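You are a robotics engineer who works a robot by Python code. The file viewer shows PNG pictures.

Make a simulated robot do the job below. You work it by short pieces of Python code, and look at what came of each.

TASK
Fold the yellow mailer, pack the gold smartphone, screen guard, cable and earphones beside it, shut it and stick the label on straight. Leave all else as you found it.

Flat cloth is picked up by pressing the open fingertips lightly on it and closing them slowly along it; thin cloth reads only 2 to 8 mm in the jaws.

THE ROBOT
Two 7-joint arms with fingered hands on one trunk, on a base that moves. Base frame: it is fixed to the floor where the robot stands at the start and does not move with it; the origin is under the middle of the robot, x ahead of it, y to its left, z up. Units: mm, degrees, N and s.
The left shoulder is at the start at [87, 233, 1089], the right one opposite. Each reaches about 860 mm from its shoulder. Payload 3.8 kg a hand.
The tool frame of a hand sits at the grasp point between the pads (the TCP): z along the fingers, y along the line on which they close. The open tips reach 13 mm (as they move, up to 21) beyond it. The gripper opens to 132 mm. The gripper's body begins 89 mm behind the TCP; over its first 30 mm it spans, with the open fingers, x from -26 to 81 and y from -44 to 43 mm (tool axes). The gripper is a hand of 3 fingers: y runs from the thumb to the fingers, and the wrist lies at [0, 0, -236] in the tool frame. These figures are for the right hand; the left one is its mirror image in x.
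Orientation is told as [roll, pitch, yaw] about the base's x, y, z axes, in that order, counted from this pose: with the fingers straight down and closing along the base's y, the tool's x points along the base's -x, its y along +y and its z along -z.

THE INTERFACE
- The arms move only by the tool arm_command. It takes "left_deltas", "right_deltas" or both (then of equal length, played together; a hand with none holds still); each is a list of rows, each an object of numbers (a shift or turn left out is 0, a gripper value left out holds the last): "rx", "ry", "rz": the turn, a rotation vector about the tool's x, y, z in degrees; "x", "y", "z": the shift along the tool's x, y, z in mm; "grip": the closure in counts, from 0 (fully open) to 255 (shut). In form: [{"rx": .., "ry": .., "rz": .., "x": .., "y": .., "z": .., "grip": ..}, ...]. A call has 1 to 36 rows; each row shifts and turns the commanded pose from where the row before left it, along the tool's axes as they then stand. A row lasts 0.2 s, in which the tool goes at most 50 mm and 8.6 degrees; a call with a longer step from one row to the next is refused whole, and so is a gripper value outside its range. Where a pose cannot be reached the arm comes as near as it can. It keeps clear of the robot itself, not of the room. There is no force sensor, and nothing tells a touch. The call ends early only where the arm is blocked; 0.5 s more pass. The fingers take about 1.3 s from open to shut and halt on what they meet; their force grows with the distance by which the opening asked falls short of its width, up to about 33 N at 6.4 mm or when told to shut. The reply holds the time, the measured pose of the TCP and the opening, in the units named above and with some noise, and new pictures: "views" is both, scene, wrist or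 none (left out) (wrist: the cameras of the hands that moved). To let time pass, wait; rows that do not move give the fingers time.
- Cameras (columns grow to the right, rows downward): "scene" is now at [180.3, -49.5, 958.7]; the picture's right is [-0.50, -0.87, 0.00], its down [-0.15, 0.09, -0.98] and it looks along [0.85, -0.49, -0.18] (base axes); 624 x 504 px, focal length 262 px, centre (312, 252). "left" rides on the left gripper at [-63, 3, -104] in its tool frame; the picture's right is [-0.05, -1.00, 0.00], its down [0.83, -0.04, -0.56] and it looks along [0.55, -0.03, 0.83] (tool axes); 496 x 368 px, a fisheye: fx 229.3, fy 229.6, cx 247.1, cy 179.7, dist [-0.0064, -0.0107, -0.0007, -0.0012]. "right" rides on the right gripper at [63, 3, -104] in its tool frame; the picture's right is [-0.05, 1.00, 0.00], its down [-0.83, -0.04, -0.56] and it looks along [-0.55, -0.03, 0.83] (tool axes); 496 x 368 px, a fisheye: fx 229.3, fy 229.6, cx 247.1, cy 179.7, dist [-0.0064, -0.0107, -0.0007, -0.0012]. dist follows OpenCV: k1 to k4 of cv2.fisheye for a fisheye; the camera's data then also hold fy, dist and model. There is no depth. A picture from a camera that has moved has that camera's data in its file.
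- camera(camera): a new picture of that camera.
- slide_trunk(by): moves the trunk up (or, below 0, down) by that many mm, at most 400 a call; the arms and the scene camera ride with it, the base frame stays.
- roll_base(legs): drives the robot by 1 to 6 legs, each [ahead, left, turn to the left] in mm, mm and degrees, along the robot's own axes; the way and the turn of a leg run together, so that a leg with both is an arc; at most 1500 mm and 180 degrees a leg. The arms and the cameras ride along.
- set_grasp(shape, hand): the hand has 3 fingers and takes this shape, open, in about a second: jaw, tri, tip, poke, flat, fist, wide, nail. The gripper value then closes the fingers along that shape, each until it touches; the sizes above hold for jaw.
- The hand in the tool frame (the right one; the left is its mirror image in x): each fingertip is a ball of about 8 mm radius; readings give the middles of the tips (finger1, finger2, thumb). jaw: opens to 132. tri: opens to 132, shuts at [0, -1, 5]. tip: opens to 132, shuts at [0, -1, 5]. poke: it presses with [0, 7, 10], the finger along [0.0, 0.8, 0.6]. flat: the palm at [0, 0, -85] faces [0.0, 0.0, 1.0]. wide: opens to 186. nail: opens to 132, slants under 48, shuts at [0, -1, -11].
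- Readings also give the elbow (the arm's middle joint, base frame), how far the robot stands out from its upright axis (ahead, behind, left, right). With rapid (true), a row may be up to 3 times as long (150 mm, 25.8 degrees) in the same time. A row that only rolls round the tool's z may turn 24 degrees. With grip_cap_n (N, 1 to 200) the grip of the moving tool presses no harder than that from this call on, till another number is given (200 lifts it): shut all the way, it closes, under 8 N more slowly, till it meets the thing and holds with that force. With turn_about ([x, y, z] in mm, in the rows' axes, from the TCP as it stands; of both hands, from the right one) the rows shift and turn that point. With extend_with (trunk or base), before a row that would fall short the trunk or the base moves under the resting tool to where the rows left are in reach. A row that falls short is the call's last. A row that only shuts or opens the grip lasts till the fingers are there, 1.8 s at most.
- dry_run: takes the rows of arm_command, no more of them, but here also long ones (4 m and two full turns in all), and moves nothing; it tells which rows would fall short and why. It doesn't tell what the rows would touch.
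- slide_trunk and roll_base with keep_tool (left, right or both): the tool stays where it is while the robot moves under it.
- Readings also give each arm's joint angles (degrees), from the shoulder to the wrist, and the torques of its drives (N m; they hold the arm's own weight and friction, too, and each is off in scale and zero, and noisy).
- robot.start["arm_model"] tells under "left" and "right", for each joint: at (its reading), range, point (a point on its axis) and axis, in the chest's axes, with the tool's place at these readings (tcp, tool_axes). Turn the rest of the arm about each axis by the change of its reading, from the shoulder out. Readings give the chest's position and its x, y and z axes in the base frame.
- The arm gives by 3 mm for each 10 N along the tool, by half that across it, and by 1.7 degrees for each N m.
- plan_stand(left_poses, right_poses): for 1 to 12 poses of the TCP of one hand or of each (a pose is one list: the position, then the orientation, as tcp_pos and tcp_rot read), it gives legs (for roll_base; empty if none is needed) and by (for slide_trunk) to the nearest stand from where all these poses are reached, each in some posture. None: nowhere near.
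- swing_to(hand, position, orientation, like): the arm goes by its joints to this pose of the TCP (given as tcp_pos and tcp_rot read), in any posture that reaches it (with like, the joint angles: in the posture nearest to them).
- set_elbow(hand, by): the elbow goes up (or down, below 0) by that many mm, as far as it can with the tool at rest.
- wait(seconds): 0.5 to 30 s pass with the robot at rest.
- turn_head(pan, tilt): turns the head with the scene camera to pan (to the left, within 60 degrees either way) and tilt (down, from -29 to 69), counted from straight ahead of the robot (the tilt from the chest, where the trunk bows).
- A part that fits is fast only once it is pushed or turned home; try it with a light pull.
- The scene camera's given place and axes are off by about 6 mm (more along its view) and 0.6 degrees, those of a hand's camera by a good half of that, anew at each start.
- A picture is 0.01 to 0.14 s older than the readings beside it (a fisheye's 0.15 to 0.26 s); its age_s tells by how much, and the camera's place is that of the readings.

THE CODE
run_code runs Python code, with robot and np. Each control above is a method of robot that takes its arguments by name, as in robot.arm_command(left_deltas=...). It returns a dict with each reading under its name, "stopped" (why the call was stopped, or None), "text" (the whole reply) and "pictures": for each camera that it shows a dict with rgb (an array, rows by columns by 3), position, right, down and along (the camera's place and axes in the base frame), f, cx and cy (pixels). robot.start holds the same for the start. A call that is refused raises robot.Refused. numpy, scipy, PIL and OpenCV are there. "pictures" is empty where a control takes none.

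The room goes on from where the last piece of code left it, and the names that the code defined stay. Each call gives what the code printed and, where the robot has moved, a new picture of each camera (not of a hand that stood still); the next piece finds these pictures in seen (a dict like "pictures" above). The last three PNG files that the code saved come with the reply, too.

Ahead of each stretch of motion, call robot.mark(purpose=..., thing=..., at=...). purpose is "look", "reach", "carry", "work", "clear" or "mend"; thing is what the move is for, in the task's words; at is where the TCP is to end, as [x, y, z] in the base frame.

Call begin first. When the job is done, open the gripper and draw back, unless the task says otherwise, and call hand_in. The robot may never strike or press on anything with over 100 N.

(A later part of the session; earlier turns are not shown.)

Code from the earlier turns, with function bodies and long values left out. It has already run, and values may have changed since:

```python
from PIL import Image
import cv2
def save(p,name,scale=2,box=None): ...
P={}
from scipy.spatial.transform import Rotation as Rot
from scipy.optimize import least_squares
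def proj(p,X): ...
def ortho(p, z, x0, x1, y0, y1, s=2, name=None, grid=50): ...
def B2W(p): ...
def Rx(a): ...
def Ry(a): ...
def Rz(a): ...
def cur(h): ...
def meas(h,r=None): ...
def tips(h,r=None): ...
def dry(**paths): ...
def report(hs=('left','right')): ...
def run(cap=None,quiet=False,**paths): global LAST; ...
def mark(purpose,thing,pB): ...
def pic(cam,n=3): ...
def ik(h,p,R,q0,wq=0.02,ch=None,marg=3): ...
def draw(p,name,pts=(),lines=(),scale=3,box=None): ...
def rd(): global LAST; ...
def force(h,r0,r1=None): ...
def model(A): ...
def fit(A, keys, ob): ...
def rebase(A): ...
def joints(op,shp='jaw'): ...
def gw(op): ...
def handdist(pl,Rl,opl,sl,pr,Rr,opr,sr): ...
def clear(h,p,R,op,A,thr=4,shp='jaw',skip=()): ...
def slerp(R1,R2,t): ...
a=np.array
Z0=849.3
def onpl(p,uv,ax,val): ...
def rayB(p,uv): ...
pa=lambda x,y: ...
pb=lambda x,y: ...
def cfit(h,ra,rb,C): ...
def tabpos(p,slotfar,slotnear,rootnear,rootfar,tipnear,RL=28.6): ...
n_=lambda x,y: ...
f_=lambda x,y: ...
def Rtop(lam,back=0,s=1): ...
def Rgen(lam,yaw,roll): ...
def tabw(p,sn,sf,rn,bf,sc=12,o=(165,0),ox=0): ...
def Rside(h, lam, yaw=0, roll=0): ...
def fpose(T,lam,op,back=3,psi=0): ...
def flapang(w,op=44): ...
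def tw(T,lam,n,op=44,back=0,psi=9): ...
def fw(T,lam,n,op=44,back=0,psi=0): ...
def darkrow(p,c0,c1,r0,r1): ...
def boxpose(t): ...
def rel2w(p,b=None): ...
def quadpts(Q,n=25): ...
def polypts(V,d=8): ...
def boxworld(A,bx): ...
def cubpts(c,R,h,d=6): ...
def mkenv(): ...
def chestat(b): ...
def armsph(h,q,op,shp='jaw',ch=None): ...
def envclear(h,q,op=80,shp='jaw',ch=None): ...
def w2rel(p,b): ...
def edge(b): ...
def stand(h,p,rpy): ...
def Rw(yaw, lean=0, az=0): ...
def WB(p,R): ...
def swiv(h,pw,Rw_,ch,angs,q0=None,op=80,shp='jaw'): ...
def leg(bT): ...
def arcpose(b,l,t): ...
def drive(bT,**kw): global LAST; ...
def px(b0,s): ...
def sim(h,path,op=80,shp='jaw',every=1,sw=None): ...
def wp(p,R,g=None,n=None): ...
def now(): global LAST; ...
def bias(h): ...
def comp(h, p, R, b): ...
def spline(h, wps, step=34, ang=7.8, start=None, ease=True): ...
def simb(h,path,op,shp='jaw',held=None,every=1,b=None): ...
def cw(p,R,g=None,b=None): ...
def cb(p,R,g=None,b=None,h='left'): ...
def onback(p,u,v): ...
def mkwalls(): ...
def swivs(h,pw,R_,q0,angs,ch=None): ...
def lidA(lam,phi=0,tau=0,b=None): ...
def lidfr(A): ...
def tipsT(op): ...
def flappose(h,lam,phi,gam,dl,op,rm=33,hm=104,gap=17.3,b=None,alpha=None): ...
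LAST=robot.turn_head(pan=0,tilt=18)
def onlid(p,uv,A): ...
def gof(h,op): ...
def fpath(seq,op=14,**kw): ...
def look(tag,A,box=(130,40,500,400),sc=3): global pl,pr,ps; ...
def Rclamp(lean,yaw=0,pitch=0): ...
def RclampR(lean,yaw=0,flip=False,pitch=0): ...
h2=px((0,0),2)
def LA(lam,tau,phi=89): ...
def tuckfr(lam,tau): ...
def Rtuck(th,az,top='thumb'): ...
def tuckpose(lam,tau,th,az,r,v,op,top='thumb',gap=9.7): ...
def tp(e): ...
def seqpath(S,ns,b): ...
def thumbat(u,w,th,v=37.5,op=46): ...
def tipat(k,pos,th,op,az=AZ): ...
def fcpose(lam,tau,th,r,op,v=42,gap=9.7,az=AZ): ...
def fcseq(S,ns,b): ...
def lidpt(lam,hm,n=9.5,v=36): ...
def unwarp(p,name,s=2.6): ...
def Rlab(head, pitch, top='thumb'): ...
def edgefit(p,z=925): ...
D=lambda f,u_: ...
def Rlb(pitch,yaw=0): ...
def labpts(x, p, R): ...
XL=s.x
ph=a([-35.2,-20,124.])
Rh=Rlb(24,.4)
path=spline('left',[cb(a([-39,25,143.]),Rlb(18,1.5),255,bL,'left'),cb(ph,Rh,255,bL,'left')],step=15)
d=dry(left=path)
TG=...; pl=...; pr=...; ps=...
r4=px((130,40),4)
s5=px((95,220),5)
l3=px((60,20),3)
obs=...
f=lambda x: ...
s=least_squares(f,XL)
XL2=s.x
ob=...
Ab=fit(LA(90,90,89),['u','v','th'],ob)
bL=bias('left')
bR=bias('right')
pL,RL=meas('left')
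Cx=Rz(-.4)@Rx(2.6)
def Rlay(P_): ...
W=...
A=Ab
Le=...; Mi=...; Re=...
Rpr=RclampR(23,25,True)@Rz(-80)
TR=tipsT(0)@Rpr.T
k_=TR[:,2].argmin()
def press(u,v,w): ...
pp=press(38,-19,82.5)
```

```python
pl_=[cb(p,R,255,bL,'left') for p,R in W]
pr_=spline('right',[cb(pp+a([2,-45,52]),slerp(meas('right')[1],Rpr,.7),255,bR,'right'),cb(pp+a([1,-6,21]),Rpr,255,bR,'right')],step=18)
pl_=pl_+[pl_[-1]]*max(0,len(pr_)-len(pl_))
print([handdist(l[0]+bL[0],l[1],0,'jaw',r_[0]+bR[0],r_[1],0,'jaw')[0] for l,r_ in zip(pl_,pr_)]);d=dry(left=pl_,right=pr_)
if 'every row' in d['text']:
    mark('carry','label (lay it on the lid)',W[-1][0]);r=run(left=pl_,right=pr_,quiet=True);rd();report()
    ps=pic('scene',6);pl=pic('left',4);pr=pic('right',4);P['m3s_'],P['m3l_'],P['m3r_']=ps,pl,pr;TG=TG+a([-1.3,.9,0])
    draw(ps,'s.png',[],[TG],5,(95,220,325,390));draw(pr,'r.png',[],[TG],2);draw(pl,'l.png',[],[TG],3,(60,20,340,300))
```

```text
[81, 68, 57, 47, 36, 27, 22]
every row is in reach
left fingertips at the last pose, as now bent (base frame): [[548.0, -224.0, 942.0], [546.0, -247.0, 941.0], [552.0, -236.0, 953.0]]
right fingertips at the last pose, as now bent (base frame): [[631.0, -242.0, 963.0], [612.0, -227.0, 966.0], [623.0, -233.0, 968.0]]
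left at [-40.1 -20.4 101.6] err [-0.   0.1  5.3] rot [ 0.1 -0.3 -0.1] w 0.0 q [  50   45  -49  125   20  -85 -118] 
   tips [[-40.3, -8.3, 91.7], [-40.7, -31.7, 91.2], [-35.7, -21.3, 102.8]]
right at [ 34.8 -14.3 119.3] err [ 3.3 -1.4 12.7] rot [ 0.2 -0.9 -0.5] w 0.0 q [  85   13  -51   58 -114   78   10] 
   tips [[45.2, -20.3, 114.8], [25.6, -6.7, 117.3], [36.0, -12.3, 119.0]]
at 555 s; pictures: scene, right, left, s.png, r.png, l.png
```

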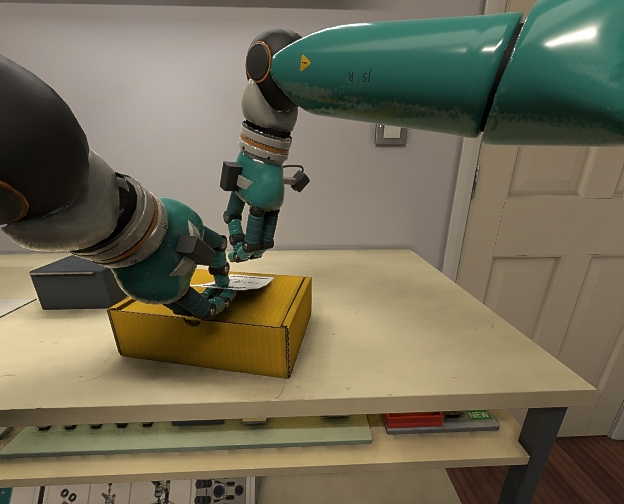

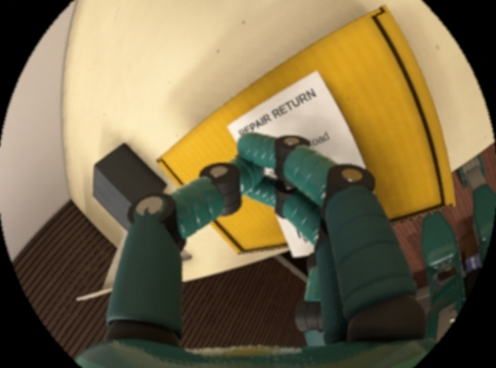

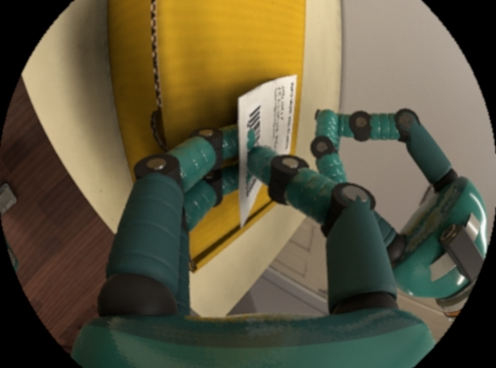

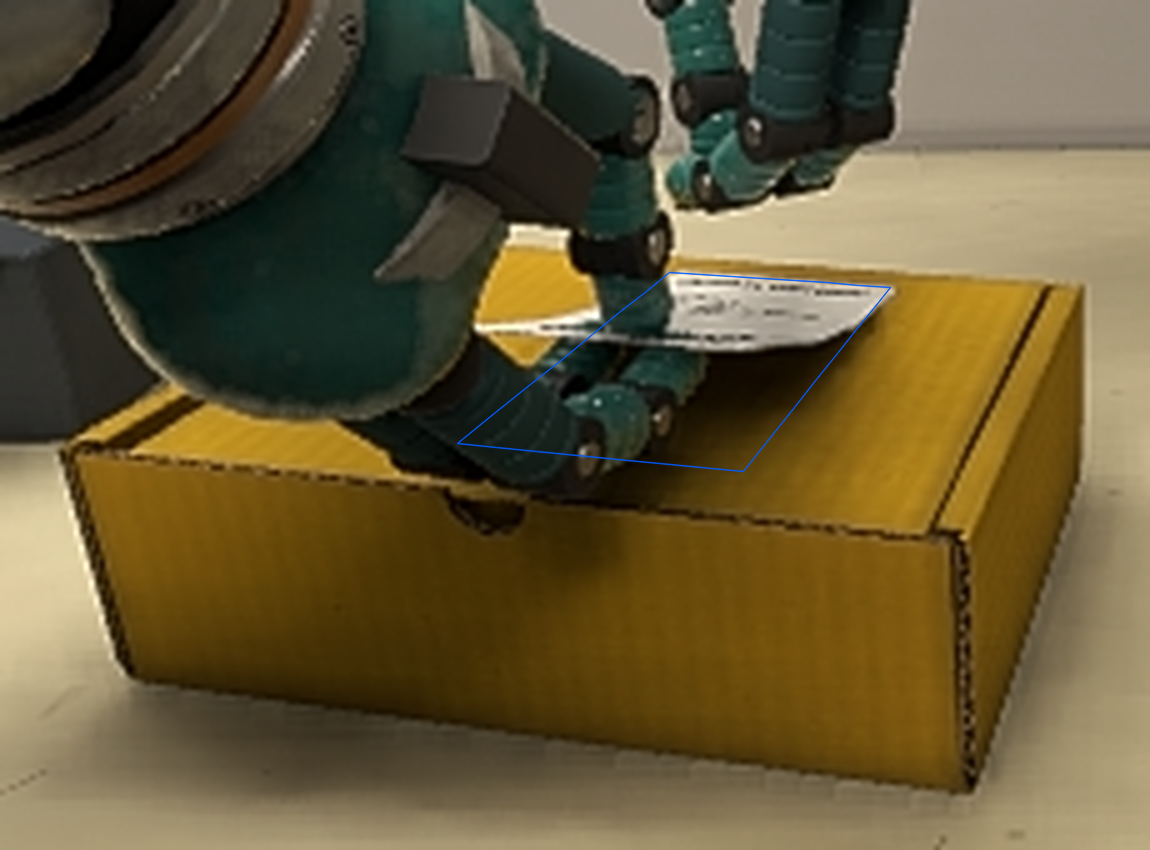

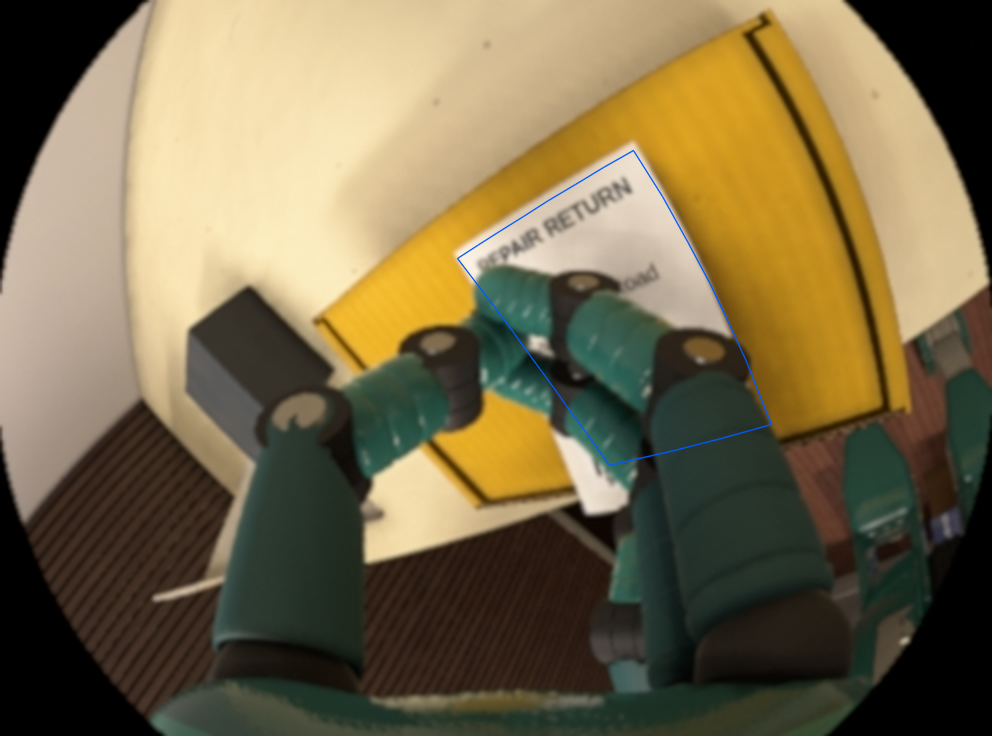

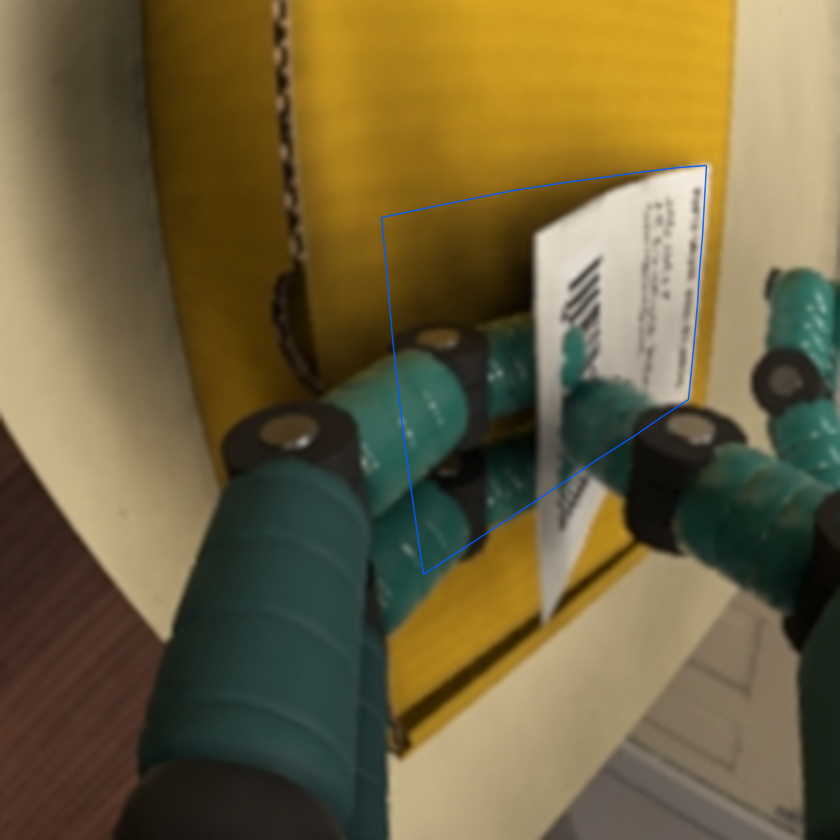

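```python
def orthoB(p,w,name,s=4,u0=-85,u1=85,v0=-130,v1=130):
    us=np.arange(u1,u0,-1/s);vs=np.arange(v1,v0,-1/s);U,V=np.meshgrid(us,vs,indexing='ij')
    X=np.stack([U,V,np.full_like(U,w)],-1).reshape(-1,3);uv=np.nan_to_num(proj(p,B2W(X)),nan=-10).astype('float32').reshape(*U.shape,2)
    im=cv2.remap(np.ascontiguousarray(p['rgb']).astype('uint8'),uv[...,0],uv[...,1],cv2.INTER_CUBIC)
    if name: Image.fromarray(im).save(name)
    return im,us,vs
def linefit(im,us,vs,kind,c,rng,half=5,ch=2):
    g=im[...,ch].astype(float) if ch is not None else im.astype(float).mean(2);pts=[];s=1/abs(us[1]-us[0])
    for t in np.arange(*rng,2.):
        if kind=='u': j=np.abs(vs-t).argmin();sel=np.abs(us-c)<half;seg=g[sel,j-2:j+3].mean(1);xs=us[sel]
        else: i=np.abs(us-t).argmin();sel=np.abs(vs-c)<half;seg=g[i-2:i+3,sel].mean(0);xs=vs[sel]
        d=np.abs(np.gradient(seg))**2;pts.append((t,(d*xs).sum()/d.sum()))
    pts=a(pts);k=np.polyfit(pts[:,0],pts[:,1],1);return round(np.degrees(np.arctan(k[0]))*(-1 if kind=='u' else 1),2),round(pts[:,1].mean(),1)
im,us,vs=orthoB(pr,73.3,'a.png')
print('label far edge',linefit(im,us,vs,'u',57,(-52,5)),'box back edge',linefit(im,us,vs,'u',73,(-90,60)),'label right edge',linefit(im,us,vs,'v',-58,(22,52)))
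```

```text
label far edge (np.float64(-0.33), np.float64(58.0)) box back edge (np.float64(-0.07), np.float64(72.4)) label right edge (np.float64(-1.57), np.float64(-58.3))
at 555 s; pictures: a.png
```

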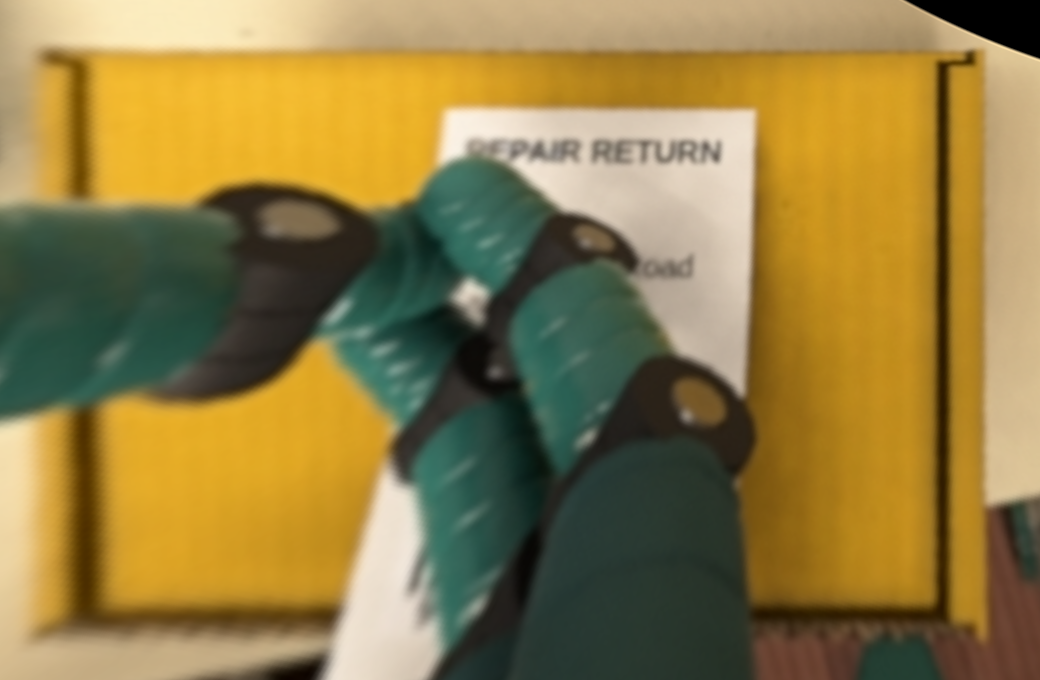

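```python
p,R=cur('right');r0=LAST;mark('work','label (press it on)',meas('right')[0]+a([-3,1,-35]))
path=[(p+a(d_,float),R,255) for d_ in([-1,0,-7],[-2,.5,-17],[-3,1,-26],[-3,1,-31],[-3,1,-34])]
r=run(right=path,quiet=True);rd();report();print(force('right',r0).round(1))
ps=pic('scene',4);pl=pic('left',4);pr=pic('right',4);P['m4s_'],P['m4l_'],P['m4r_']=ps,pl,pr
draw(ps,'s.png',[],[TG],5,(95,220,325,390));orthoB(pr,73.3,'r.png');draw(pl,'l.png',[],[TG],4,(150,40,380,260))
```

```text
left at [-40.1 -20.3 101.5] err [-0.   0.2  5.2] rot [ 0.1 -0.3  0. ] w 0.0 q [  50   45  -49  125   20  -85 -118] 
   tips [[-40.4, -8.2, 91.6], [-40.7, -31.6, 91.1], [-35.7, -21.2, 102.7]]
right at [ 31.  -12.3  85.9] err [ 2.5 -0.4 13.3] rot [ 0.2 -1.  -0.6] w 0.0 q [  82   12  -53   57 -115   75   10] 
   tips [[40.7, -18.3, 82.6], [21.9, -4.7, 83.8], [32.2, -10.3, 85.6]]
[ 0.4 -0.1  0.1]
at 557 s; pictures: scene, right, s.png, r.png, l.png
```

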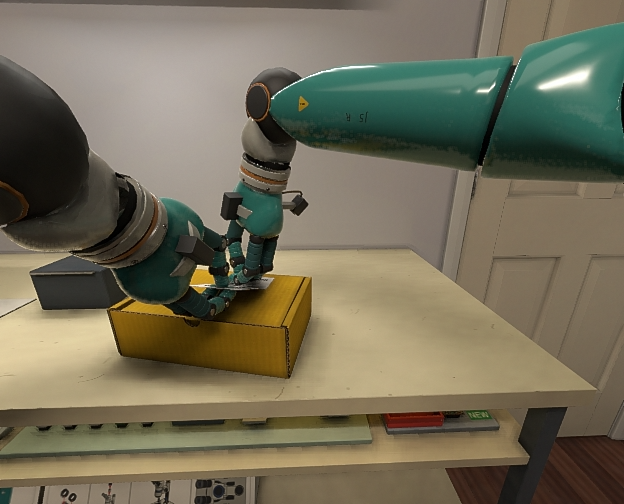

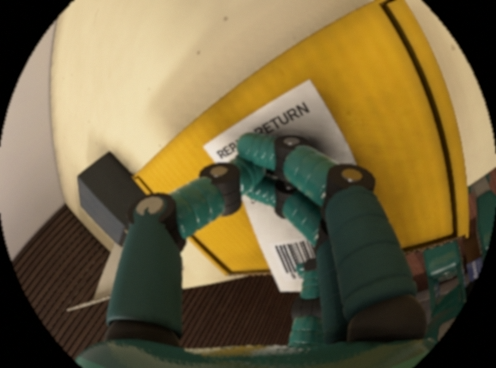

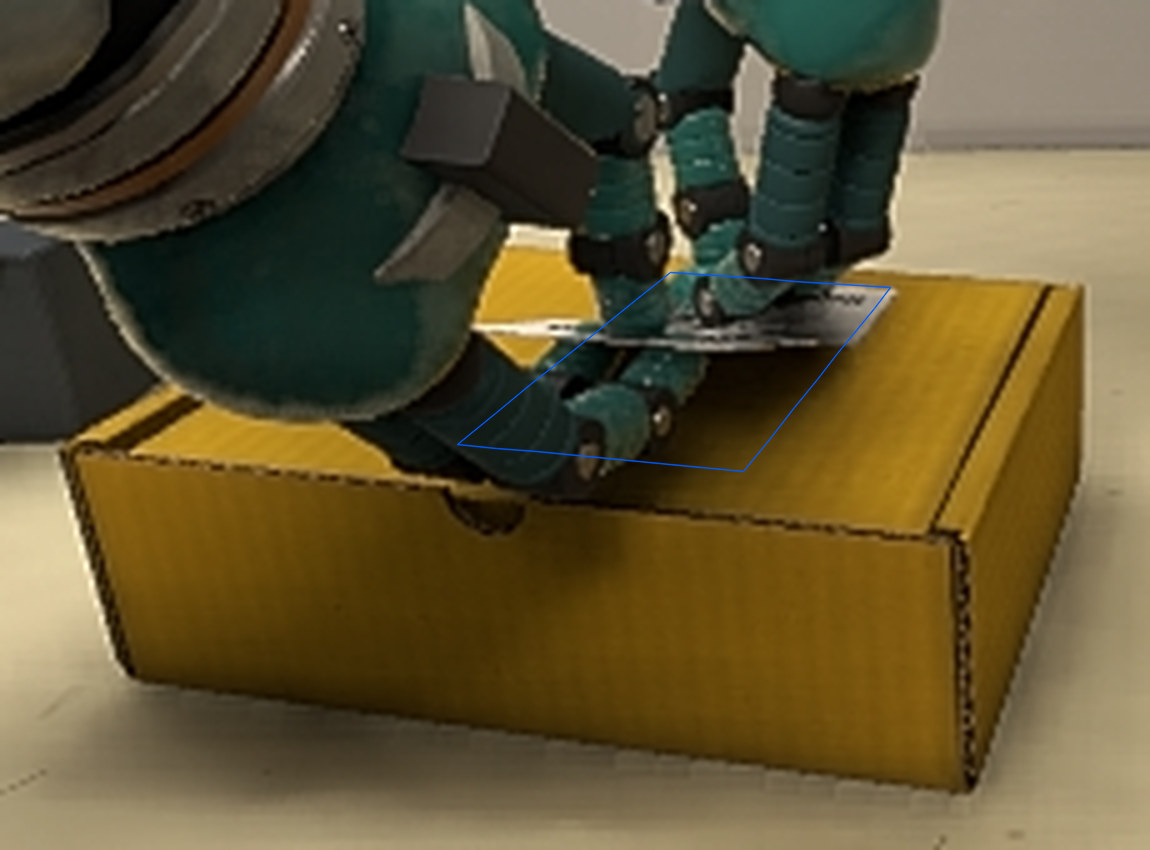

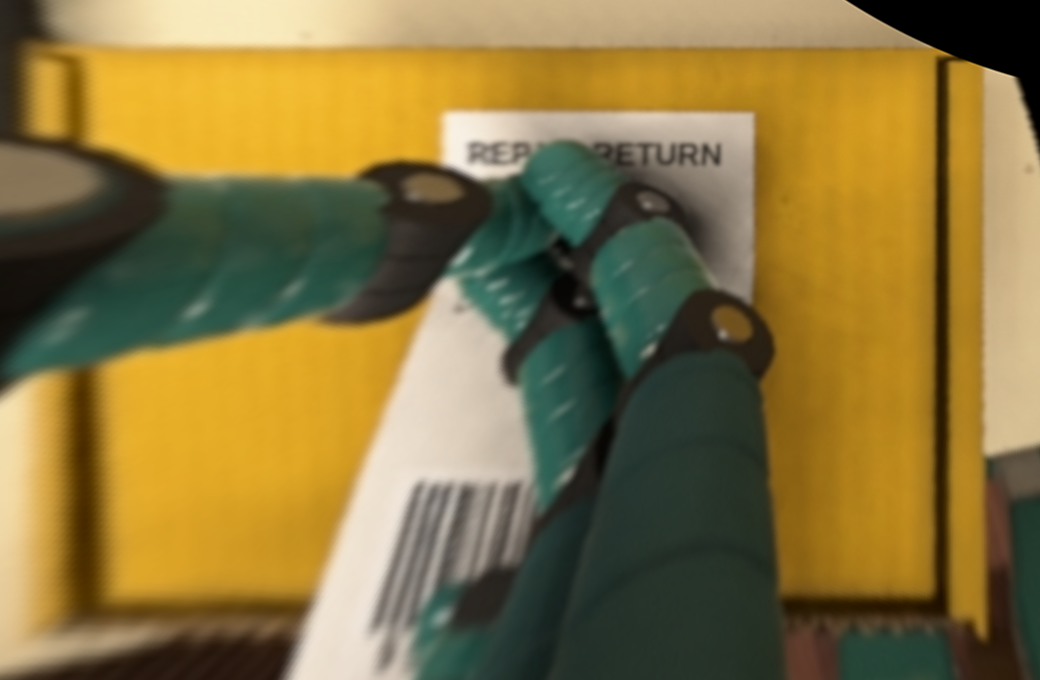

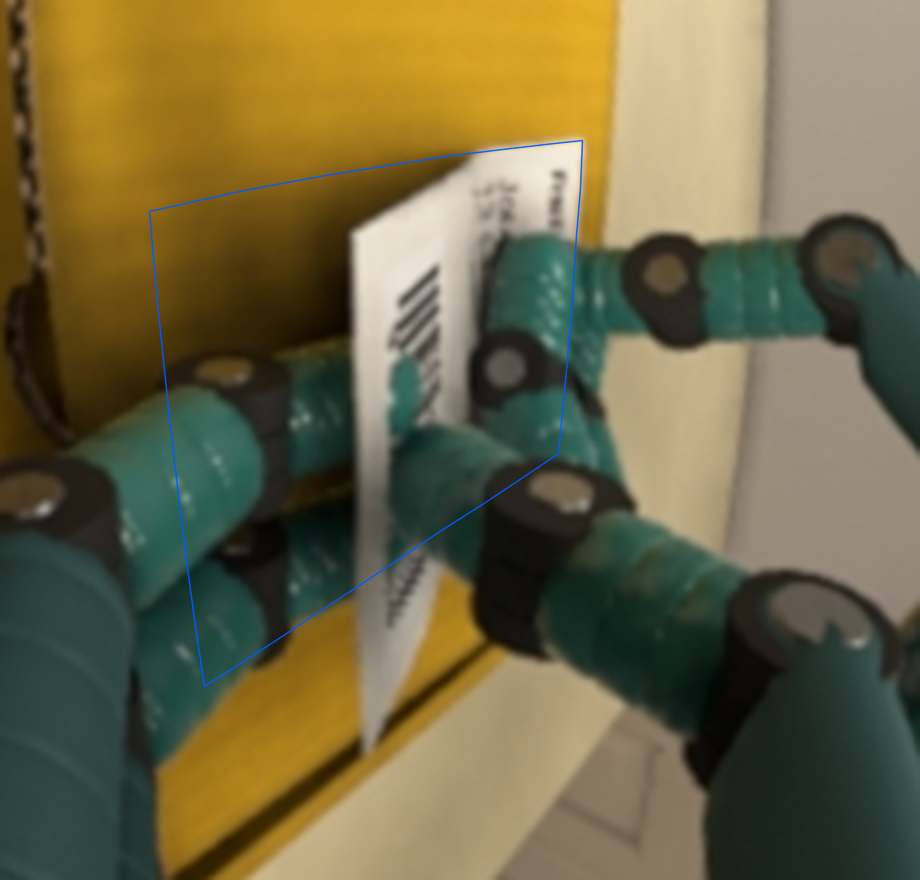

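```python
p,R=cur('right');r0=LAST
r=run(right=[(p+a([0,0,-2.]),R,255),(p+a([0,0,-4.]),R,255)],quiet=True);rd();report(['right']);print(force('right',r0).round(1))
bL=bias('left');pL,RL=meas('left')
W=[(pL-2.5*RL[:,1],RL,gw(13)),(pL-3.5*RL[:,1],RL,gw(13)),(pL+a([-6,0,5]),RL,gw(13)),(pL+a([-18,0,8]),RL,gw(13)),(pL+a([-33,0,10]),RL,gw(13)),(pL+a([-46,3,13]),RL,gw(13))]
for p_,R_,g in W: print(clear('left',p_,R_,13,A,thr=8))
path=[cb(*w,bL,'left') for w in W];d=dry(left=path)
if 'every row' in d['text']:
    mark('clear','label',W[-1][0]);r=run(left=path,quiet=True);rd();report()
    ps=pic('scene',4);pl=pic('left',4);pr=pic('right',4);P['m5s_'],P['m5l_'],P['m5r_']=ps,pl,pr
    draw(ps,'s.png',[],[TG],5,(95,220,325,390));orthoB(pr,73.3,'r.png');draw(pl,'l.png',[],[TG],4,(150,40,380,260))
```

```text
right at [ 32.2 -14.1  83.1] err [ 3.6 -2.2 14.5] rot [ 0.2 -1.1 -0.6] w 0.0 q [  82   12  -53   58 -115   75   10] 
   tips [[42.7, -20.3, 79.2], [23.0, -6.5, 81.0], [33.4, -12.2, 82.8]]
[-1.3 -1.4  5.1]
{'fctip:lid': 8, 'fcL0:lid': 7, 'fcL1:lid': 7, 'fbtip:lid': 7, 'fbL0:lid': 6, 'fbL1:lid': 6, 'fbL1:tuck': 8}
{'fbtip:lid': 7, 'fbL0:lid': 7, 'fbL1:lid': 7}
{}
{}
{}
{}
every row is in reach
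left fingertips at the last pose, as now bent (base frame): [[503.0, -217.0, 955.0], [500.0, -241.0, 954.0], [506.0, -230.0, 966.0]]
left at [-85.4 -17.5 114.3] err [0.7 0.  5. ] rot [ 0.1 -0.3 -0.1] w 13.0 q [  48   48  -48  135   20  -91 -116] 
   tips [[-89.2, -4.8, 100.4], [-91.7, -28.8, 98.9], [-72.9, -19.1, 123.1]]
right at [ 31.1 -13.7  83. ] err [ 2.5 -1.8 14.4] rot [ 0.3 -1.2 -0.5] w 0.0 q [  82   12  -53   58 -115   75   10] 
   tips [[41.9, -18.6, 79.6], [21.9, -6.1, 80.9], [32.3, -11.7, 82.7]]
at 561 s; pictures: scene, left, s.png, r.png, l.png
```

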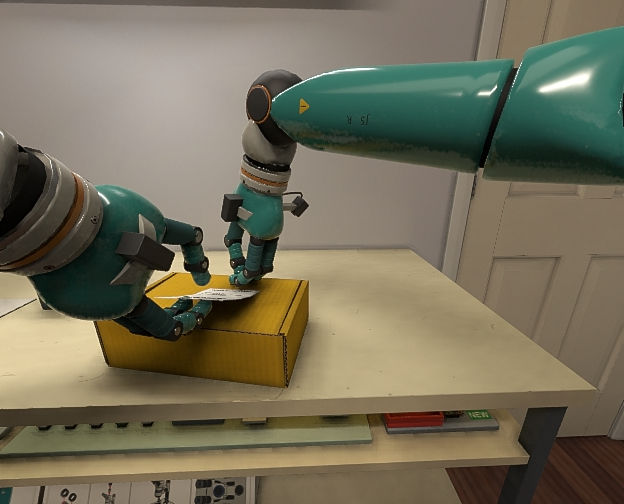

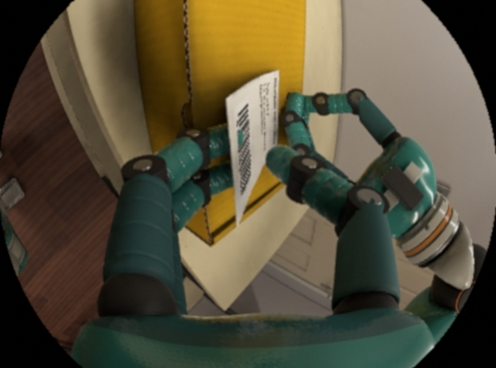

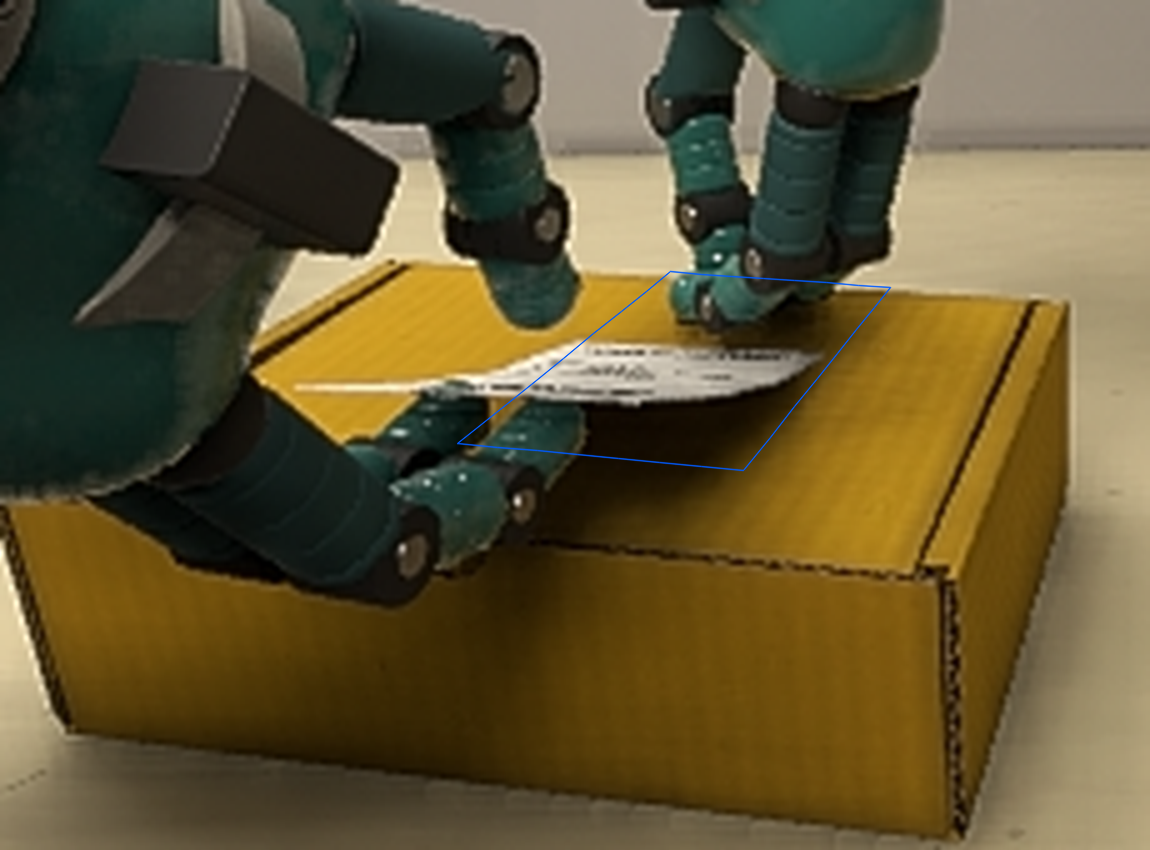

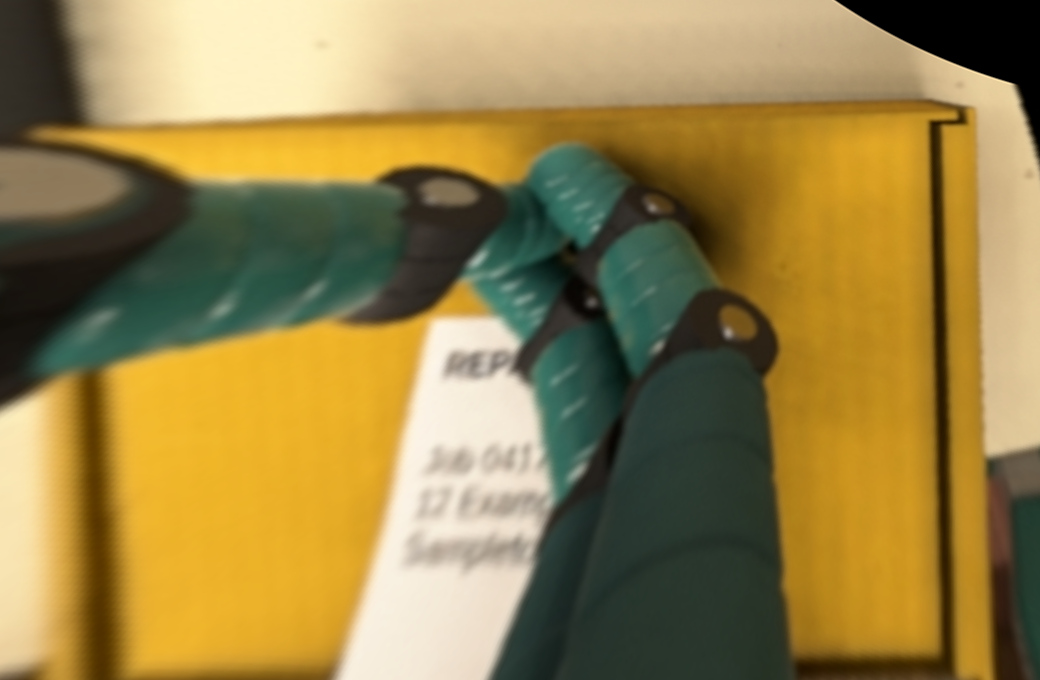

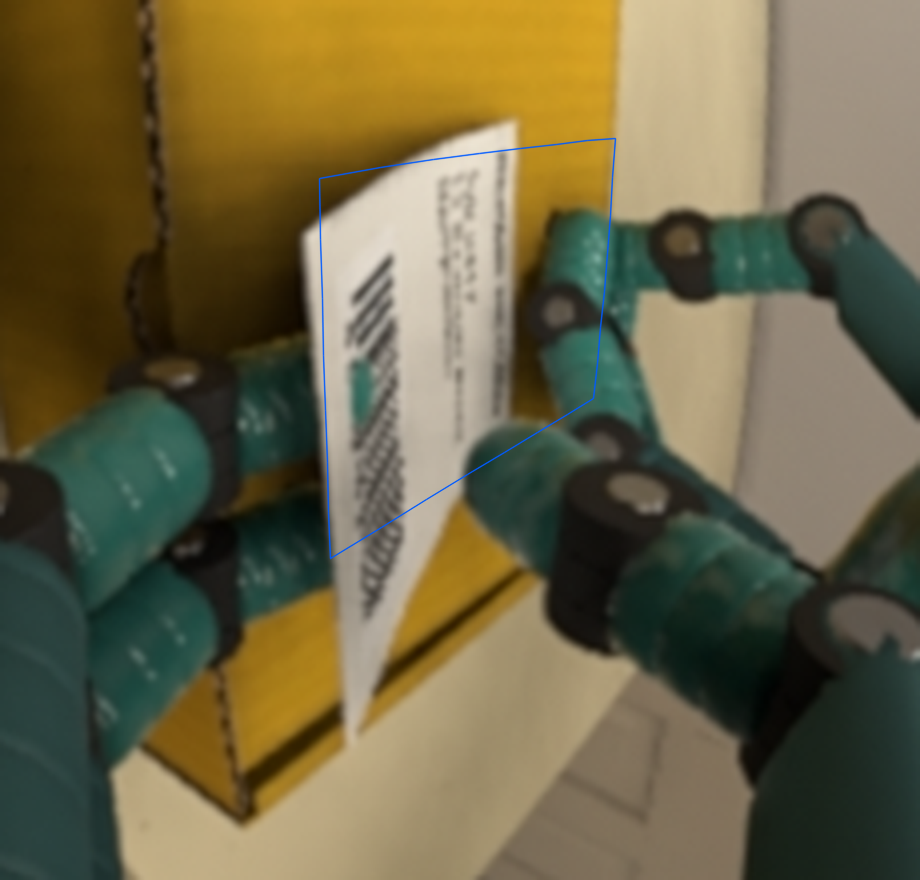

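```python
ps=pic('scene',8);pl=pic('left',6);pr=pic('right',4);P['m5s_'],P['m5l_'],P['m5r_']=ps,pl,pr
ob=[(ps,'base',(-73,117),s5(68,729)),(ps,'base',(-73,-117),s5(958,838)),(ps,'oR',(71,-72),s5(950,571)),(ps,'oR',(71,72),s5(1068,303)),(ps,'oL',(71,-72),s5(391,262))]
Ab=fit(LA(90,90,89),['u','v','th'],ob)
save(pl,'a.png',7,(190,60,320,235));save(ps,'b.png',9,(140,265,275,340));save(pr,'c.png',2)
```

```text
{'u': -17.7, 'v': 0.8, 'th': 0.9} res [-0.4 -0.5  0.5  0.6  0.   0.  -0.2 -0.8 -0.  -1.2]
at 561 s; pictures: a.png, b.png, c.png
```

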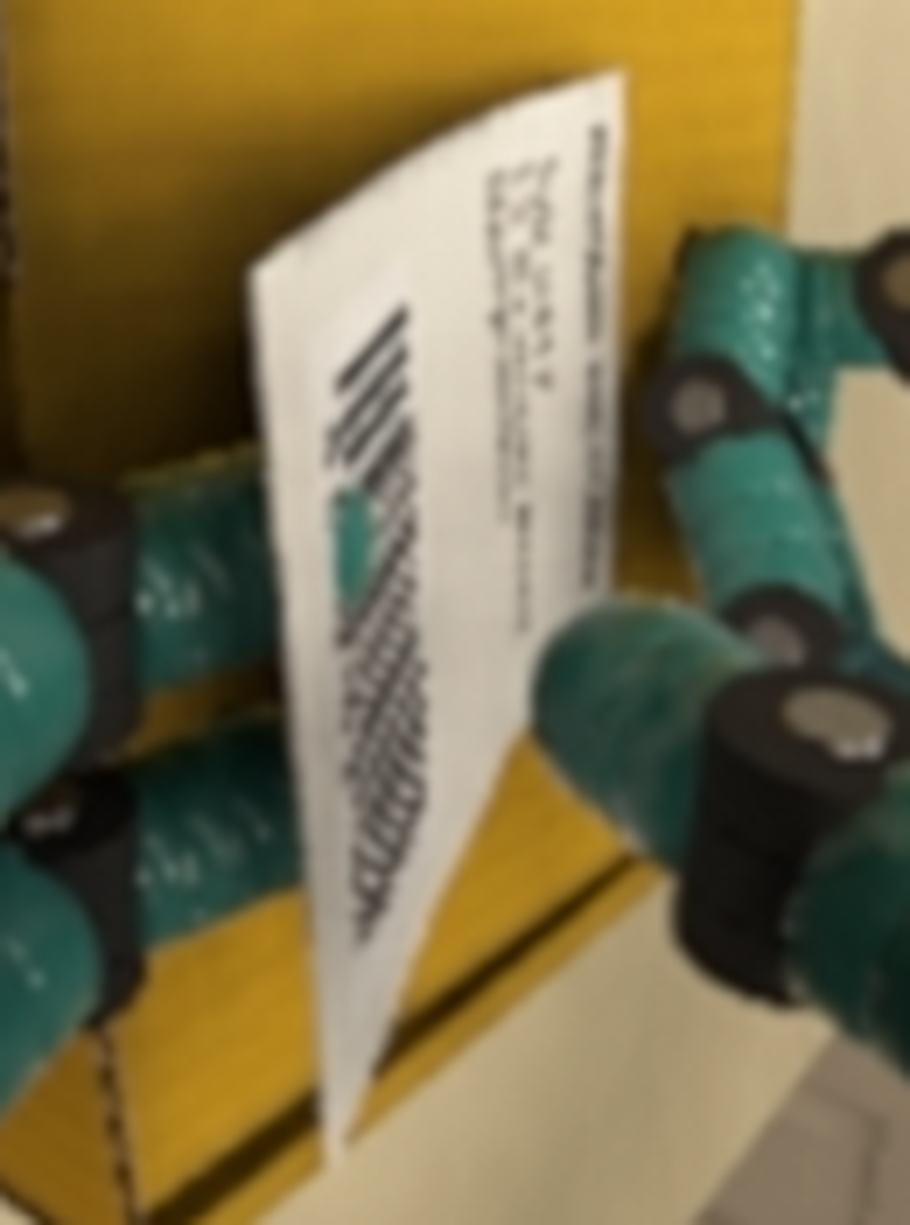

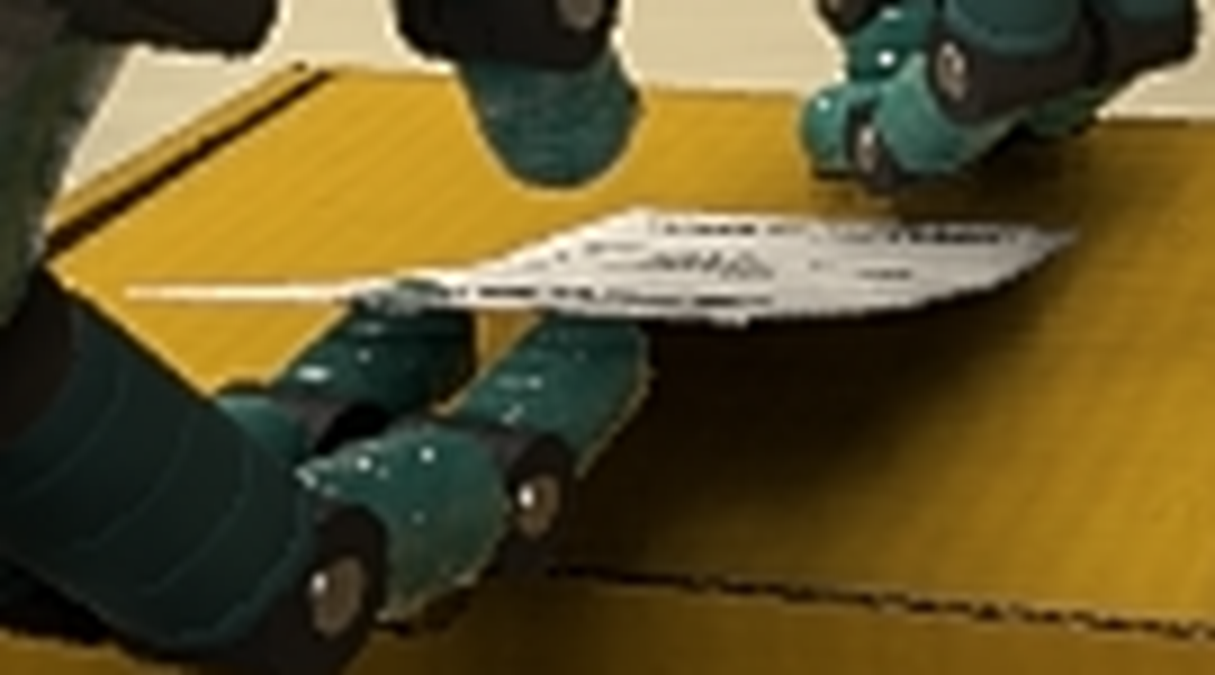

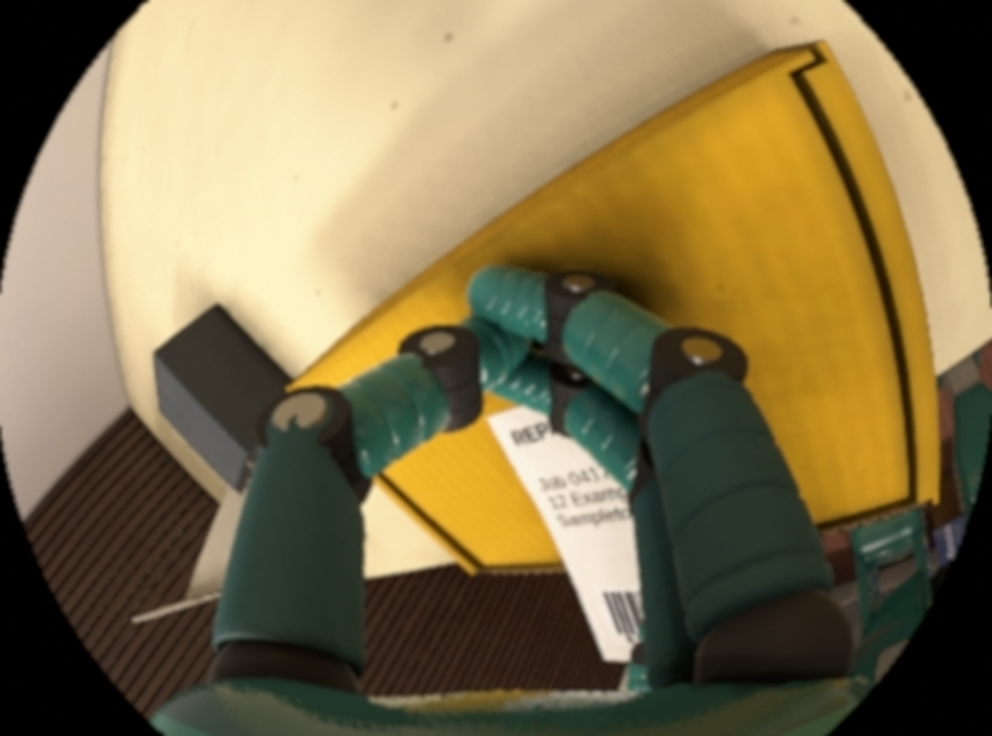

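```python
A=rebase(Ab);pL,RL=meas('left');l7=px((190,60),7);s9=px((140,265),9)
obs=[(pl,0,0,l7(246,270)),(pl,1,0,l7(335,1172)),(pl,0,3,l7(622,70)),(ps,0,0,s9(118,293)),(ps,1,0,s9(745,322)),(ps,0,3,s9(637,207)),(ps,1,3,s9(1077,235)),(pr,0,3,h2(489,414)),(pr,0,0,h2(603,660)),(pl,0,1,l7(400,160)),(pl,0,2,l7(520,100))]
wt=np.r_[np.ones(18),np.ones(4)*.5]
f=lambda x:np.concatenate([proj(p,B2W(labpts(x,pL,RL)[s][i]))-uv for p,s,i,uv in obs])*wt
s=least_squares(f,[-10,0,-14,0,-1,-15,-5,-8.]);XL3=s.x;print(XL3.round(1),s.fun.round(1));Le,Re,Mi=labpts(XL3,pL,RL);print(Mi.round(1),Le[3].round(1),Re[3].round(1),Le[0].round(1),Re[0].round(1))
print('label yaw: long',np.degrees(np.arctan2(*(Mi[3]-Mi[0])[[1,0]])).round(2),'far edge',np.degrees(np.arctan2(-(Le[3]-Re[3])[0],(Le[3]-Re[3])[1])).round(2),'TCP',pL,tips('left'))
def rtips(op): return a([[0,-(joints(op)[0][0]+.3),joints(op)[0][1]-1],[12,*joints(op)[0]],[-12,*joints(op)[0]]])
pR,RR=meas('right')
for lean,yaw,roll,op in((23,25,-80,120),(28,20,-85,120),(30,15,-90,125),(33,15,-90,132)):
    R=RclampR(lean,yaw,True)@Rz(roll);T=rtips(op)@R.T;p=a([38,-10,80.5])-T[0]
    print(lean,(p+T).round(),ik('right',p,R,LAST['right_joint angles']),clear('right',p,R,op,A,thr=8),handdist(a([-39.4,-20,101.8]),RL,13,'jaw',p,R,op,'wide'),handdist(a([-42,-20,99.]),Ry(20)@RL,13,'jaw',p,R,op,'wide'))
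```

```text
[-10.    0.4 -10.3  -0.3  -4.9 -15.   -4.5  -1.7] [ 0.7  0.6 -0.9 -0.5 -2.   1.5  0.5 -0.9 -1.1 -1.1 -1.   0.4 -0.5 -0.7 -1.2  1.6 -0.3 -2.8  0.2  0.9  0.1  1.1]
[[-82.3 -16.5 112.8]
 [-48.  -16.1  97.1]
 [-12.7 -15.7  84.1]
 [ 23.1 -15.2  72.2]] [22.3 22.8 71.3] [ 23.9 -53.2  73.1] [-83.1  21.5 111.9] [-81.5 -54.5 113.7]
label yaw: long 0.69 far edge 1.21 TCP [-68.  -17.3 114.3] [[-71.5  -4.6 100.4]
 [-74.5 -28.6  98.9]
 [-55.5 -19.1 123.1]]
23 [[  38.  -10.   80.]
 [ -26. -119.   26.]
 [ -46. -105.   28.]] (array([  72.7,   21.7,  -54.1,   80.4, -117.8,   77.9,   19. ]), np.float64(0.007204392888811798)) {'fbL1:lid': -1, 'fbL2:lid': 2, 'thtip:lid': -2, 'thL0:lid': 4, 'fctip:efR': -5, 'fcL0:efR': -3, 'fcL1:efR': 1, 'fcL2:efR': 8, 'fbtip:efR': 0, 'fbL0:efR': -6, 'fbL1:efR': -11, 'fbL2:efR': 0, 'fctip:oR': -7, 'fcL0:oR': -6, 'fcL1:oR': -2, 'fcL2:oR': 2, 'fbtip:oR': 3, 'fbL0:oR': -3, 'fbL1:oR': -11, 'fbL2:oR': -4, 'fcL1:sR': 1, 'fcL2:sR': 3, 'fbL1:sR': -11, 'fbL2:sR': -5, 'fctip:iR': 2, 'fcL0:iR': 4, 'fcL1:iR': 8, 'fbtip:iR': -7, 'fbL0:iR': -10, 'fbL1:iR': -6, 'fbL2:iR': 0, 'fctip:dR': 2, 'fcL0:dR': 4, 'fbtip:dR': -7, 'fbL0:dR': -9, 'fbL1:dR': -5, 'fbL2:dR': 2} (33, 'thL1', 'palm') (25, 'thL2', 'palm')
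28 [[  38.  -10.   80.]
 [  -3. -123.   15.]
 [ -25. -113.   16.]] (array([  70. ,   24.2,  -53.4,   80.8, -115.9,   71.7,    5.9]), np.float64(0.006187430717036306)) {'fctip:base': 7, 'fbtip:base': 6, 'thtip:lid': -2, 'thL0:lid': 4, 'fctip:efR': 0, 'fcL0:efR': 3, 'fcL1:efR': 8, 'fbtip:efR': -8, 'fbL0:efR': -7, 'fbL1:efR': -2, 'fbL2:efR': 3, 'fctip:ebR': 1, 'fcL0:ebR': 3, 'fctip:oR': -2, 'fcL0:oR': 0, 'fcL1:oR': 5, 'fbtip:oR': -6, 'fbL0:oR': -9, 'fbL1:oR': -5, 'fbL2:oR': 0, 'fbL1:sR': 6, 'fbL2:sR': 1, 'fctip:iR': 7, 'fbtip:iR': -3, 'fbL0:iR': 0, 'fbL1:iR': 5, 'fctip:dR': 7, 'fbtip:dR': -3, 'fbL0:dR': 0, 'fbL1:dR': 5, 'fctip:table': 0} (38, 'thtip', 'thL1') (33, 'thL1', 'thL2')
30 [[  38.  -10.   80.]
 [  18. -131.    9.]
 [  -5. -125.    9.]] (array([  69.3,   25.1,  -52.5,   78. , -112. ,   68.9,   -8.5]), np.float64(0.005927851777717577)) {'fbtip:base': 3, 'thtip:lid': -2, 'thL0:lid': 3, 'fbtip:efR': 1, 'fbL0:efR': 4, 'fctip:ebR': 6, 'fbtip:ebR': 3, 'fbL0:ebR': 5, 'fctip:oR': 5, 'fcL0:oR': 8, 'fbtip:oR': -1, 'fbL0:oR': 2, 'fbL1:oR': 7, 'fctip:table': -159, 'fcL0:table': -48} (41, 'thtip', 'thL1') (37, 'thL1', 'thL2')
33 [[  38.  -10.   80.]
 [  18. -133.   -1.]
 [  -6. -127.   -1.]] (array([  66.9,   26.2,  -51.9,   79.9, -112.5,   65.8,   -9.1]), np.float64(0.006640760135839423)) {'fbtip:base': 2, 'fbL0:base': 5, 'thtip:lid': -2, 'thL0:lid': 3, 'fbtip:efR': 5, 'fbL0:efR': 6, 'fbtip:ebR': 6, 'fbL0:ebR': 7, 'fctip:oR': 8, 'fbtip:oR': 1, 'fbL0:oR': 4, 'fctip:table': -144, 'fcL0:table': -162, 'fbL0:table': -16} (41, 'thtip', 'thL1') (39, 'thL1', 'thL2')
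at 561 s; pictures: none, as the robot has not moved
```

```python
def Rthumb(lean,fwd=0,yaw=0):
    # y from the thumb toward the right; wrist leaning right by lean and toward the robot by fwd
    z=a([0,0,-1.]);y=a([0,-1.,0]);R=np.stack([np.cross(y,z),y,z],1);return Rz(yaw)@Ry(-fwd)@Rx(lean)@R
for lean,fwd,yaw,op in((12,8,0,170),(15,8,0,170),(15,8,-10,170),(15,0,-15,170),(18,8,0,160),(15,8,0,186)):
    R=Rthumb(lean,fwd,yaw);T=rtips(op)@R.T;p=a([38,-10,80.5])-T[0];q,e=ik('right',p,R,LAST['right_joint angles'])
    print(lean,fwd,yaw,op,round(np.degrees(Rot.from_matrix(RR.T@R).magnitude())),(p+T).round().tolist(),q.round(),round(e,1),clear('right',p,R,op,A,thr=10),handdist(a([-39.4,-20,101.8]),RL,13,'jaw',p,R,op,'wide'),handdist(a([-42,-20,99.]),Ry(20)@RL,13,'jaw',p,R,op,'wide'))
```

```text
12 8 0 170 38 [[38.0, -10.0, 80.0], [55.0, -193.0, 43.0], [32.0, -193.0, 39.0]] [  79.   22.  -59.   68. -111.   81.  -25.] 0.0 {'thtip:lid': -2, 'thL0:lid': 3} (44, 'thtip', 'thL1') (42, 'thL1', 'thL1')
15 8 0 170 38 [[38.0, -10.0, 80.0], [57.0, -191.0, 33.0], [33.0, -191.0, 30.0]] [  77.   23.  -58.   69. -111.   78.  -25.] 0.0 {'thtip:lid': -2, 'thL0:lid': 3} (45, 'thtip', 'thL1') (43, 'thL0', 'thL1')
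15 8 -10 170 29 [[38.0, -10.0, 80.0], [25.0, -192.0, 33.0], [2.0, -187.0, 30.0]] [  77.   24.  -60.   75. -114.   79.  -10.] 0.0 {'thtip:lid': -2, 'thL0:lid': 3} (40, 'thtip', 'thL1') (37, 'thL1', 'thL1')
15 0 -15 170 22 [[38.0, -10.0, 80.0], [3.0, -188.0, 31.0], [-20.0, -182.0, 31.0]] [  76.   22.  -56.   72. -110.   82.   -8.] 0.0 {'thtip:lid': -2, 'thL0:lid': 3} (41, 'thtip', 'thL1') (38, 'thL1', 'thL1')
18 8 0 160 37 [[38.0, -10.0, 80.0], [58.0, -178.0, 27.0], [34.0, -178.0, 24.0]] [  76.   23.  -57.   70. -110.   76.  -26.] 0.0 {'thtip:lid': -2, 'thL0:lid': 3} (44, 'thtip', 'thL1') (43, 'thL1', 'thL1')
15 8 0 186 38 [[38.0, -10.0, 80.0], [57.0, -207.0, 29.0], [34.0, -207.0, 26.0]] [  77.   24.  -58.   69. -111.   77.  -26.] 0.0 {'thtip:lid': -2, 'thL0:lid': 3} (46, 'thtip', 'thL1') (45, 'thL0', 'thL1')
at 561 s; pictures: none, as the robot has not moved
```

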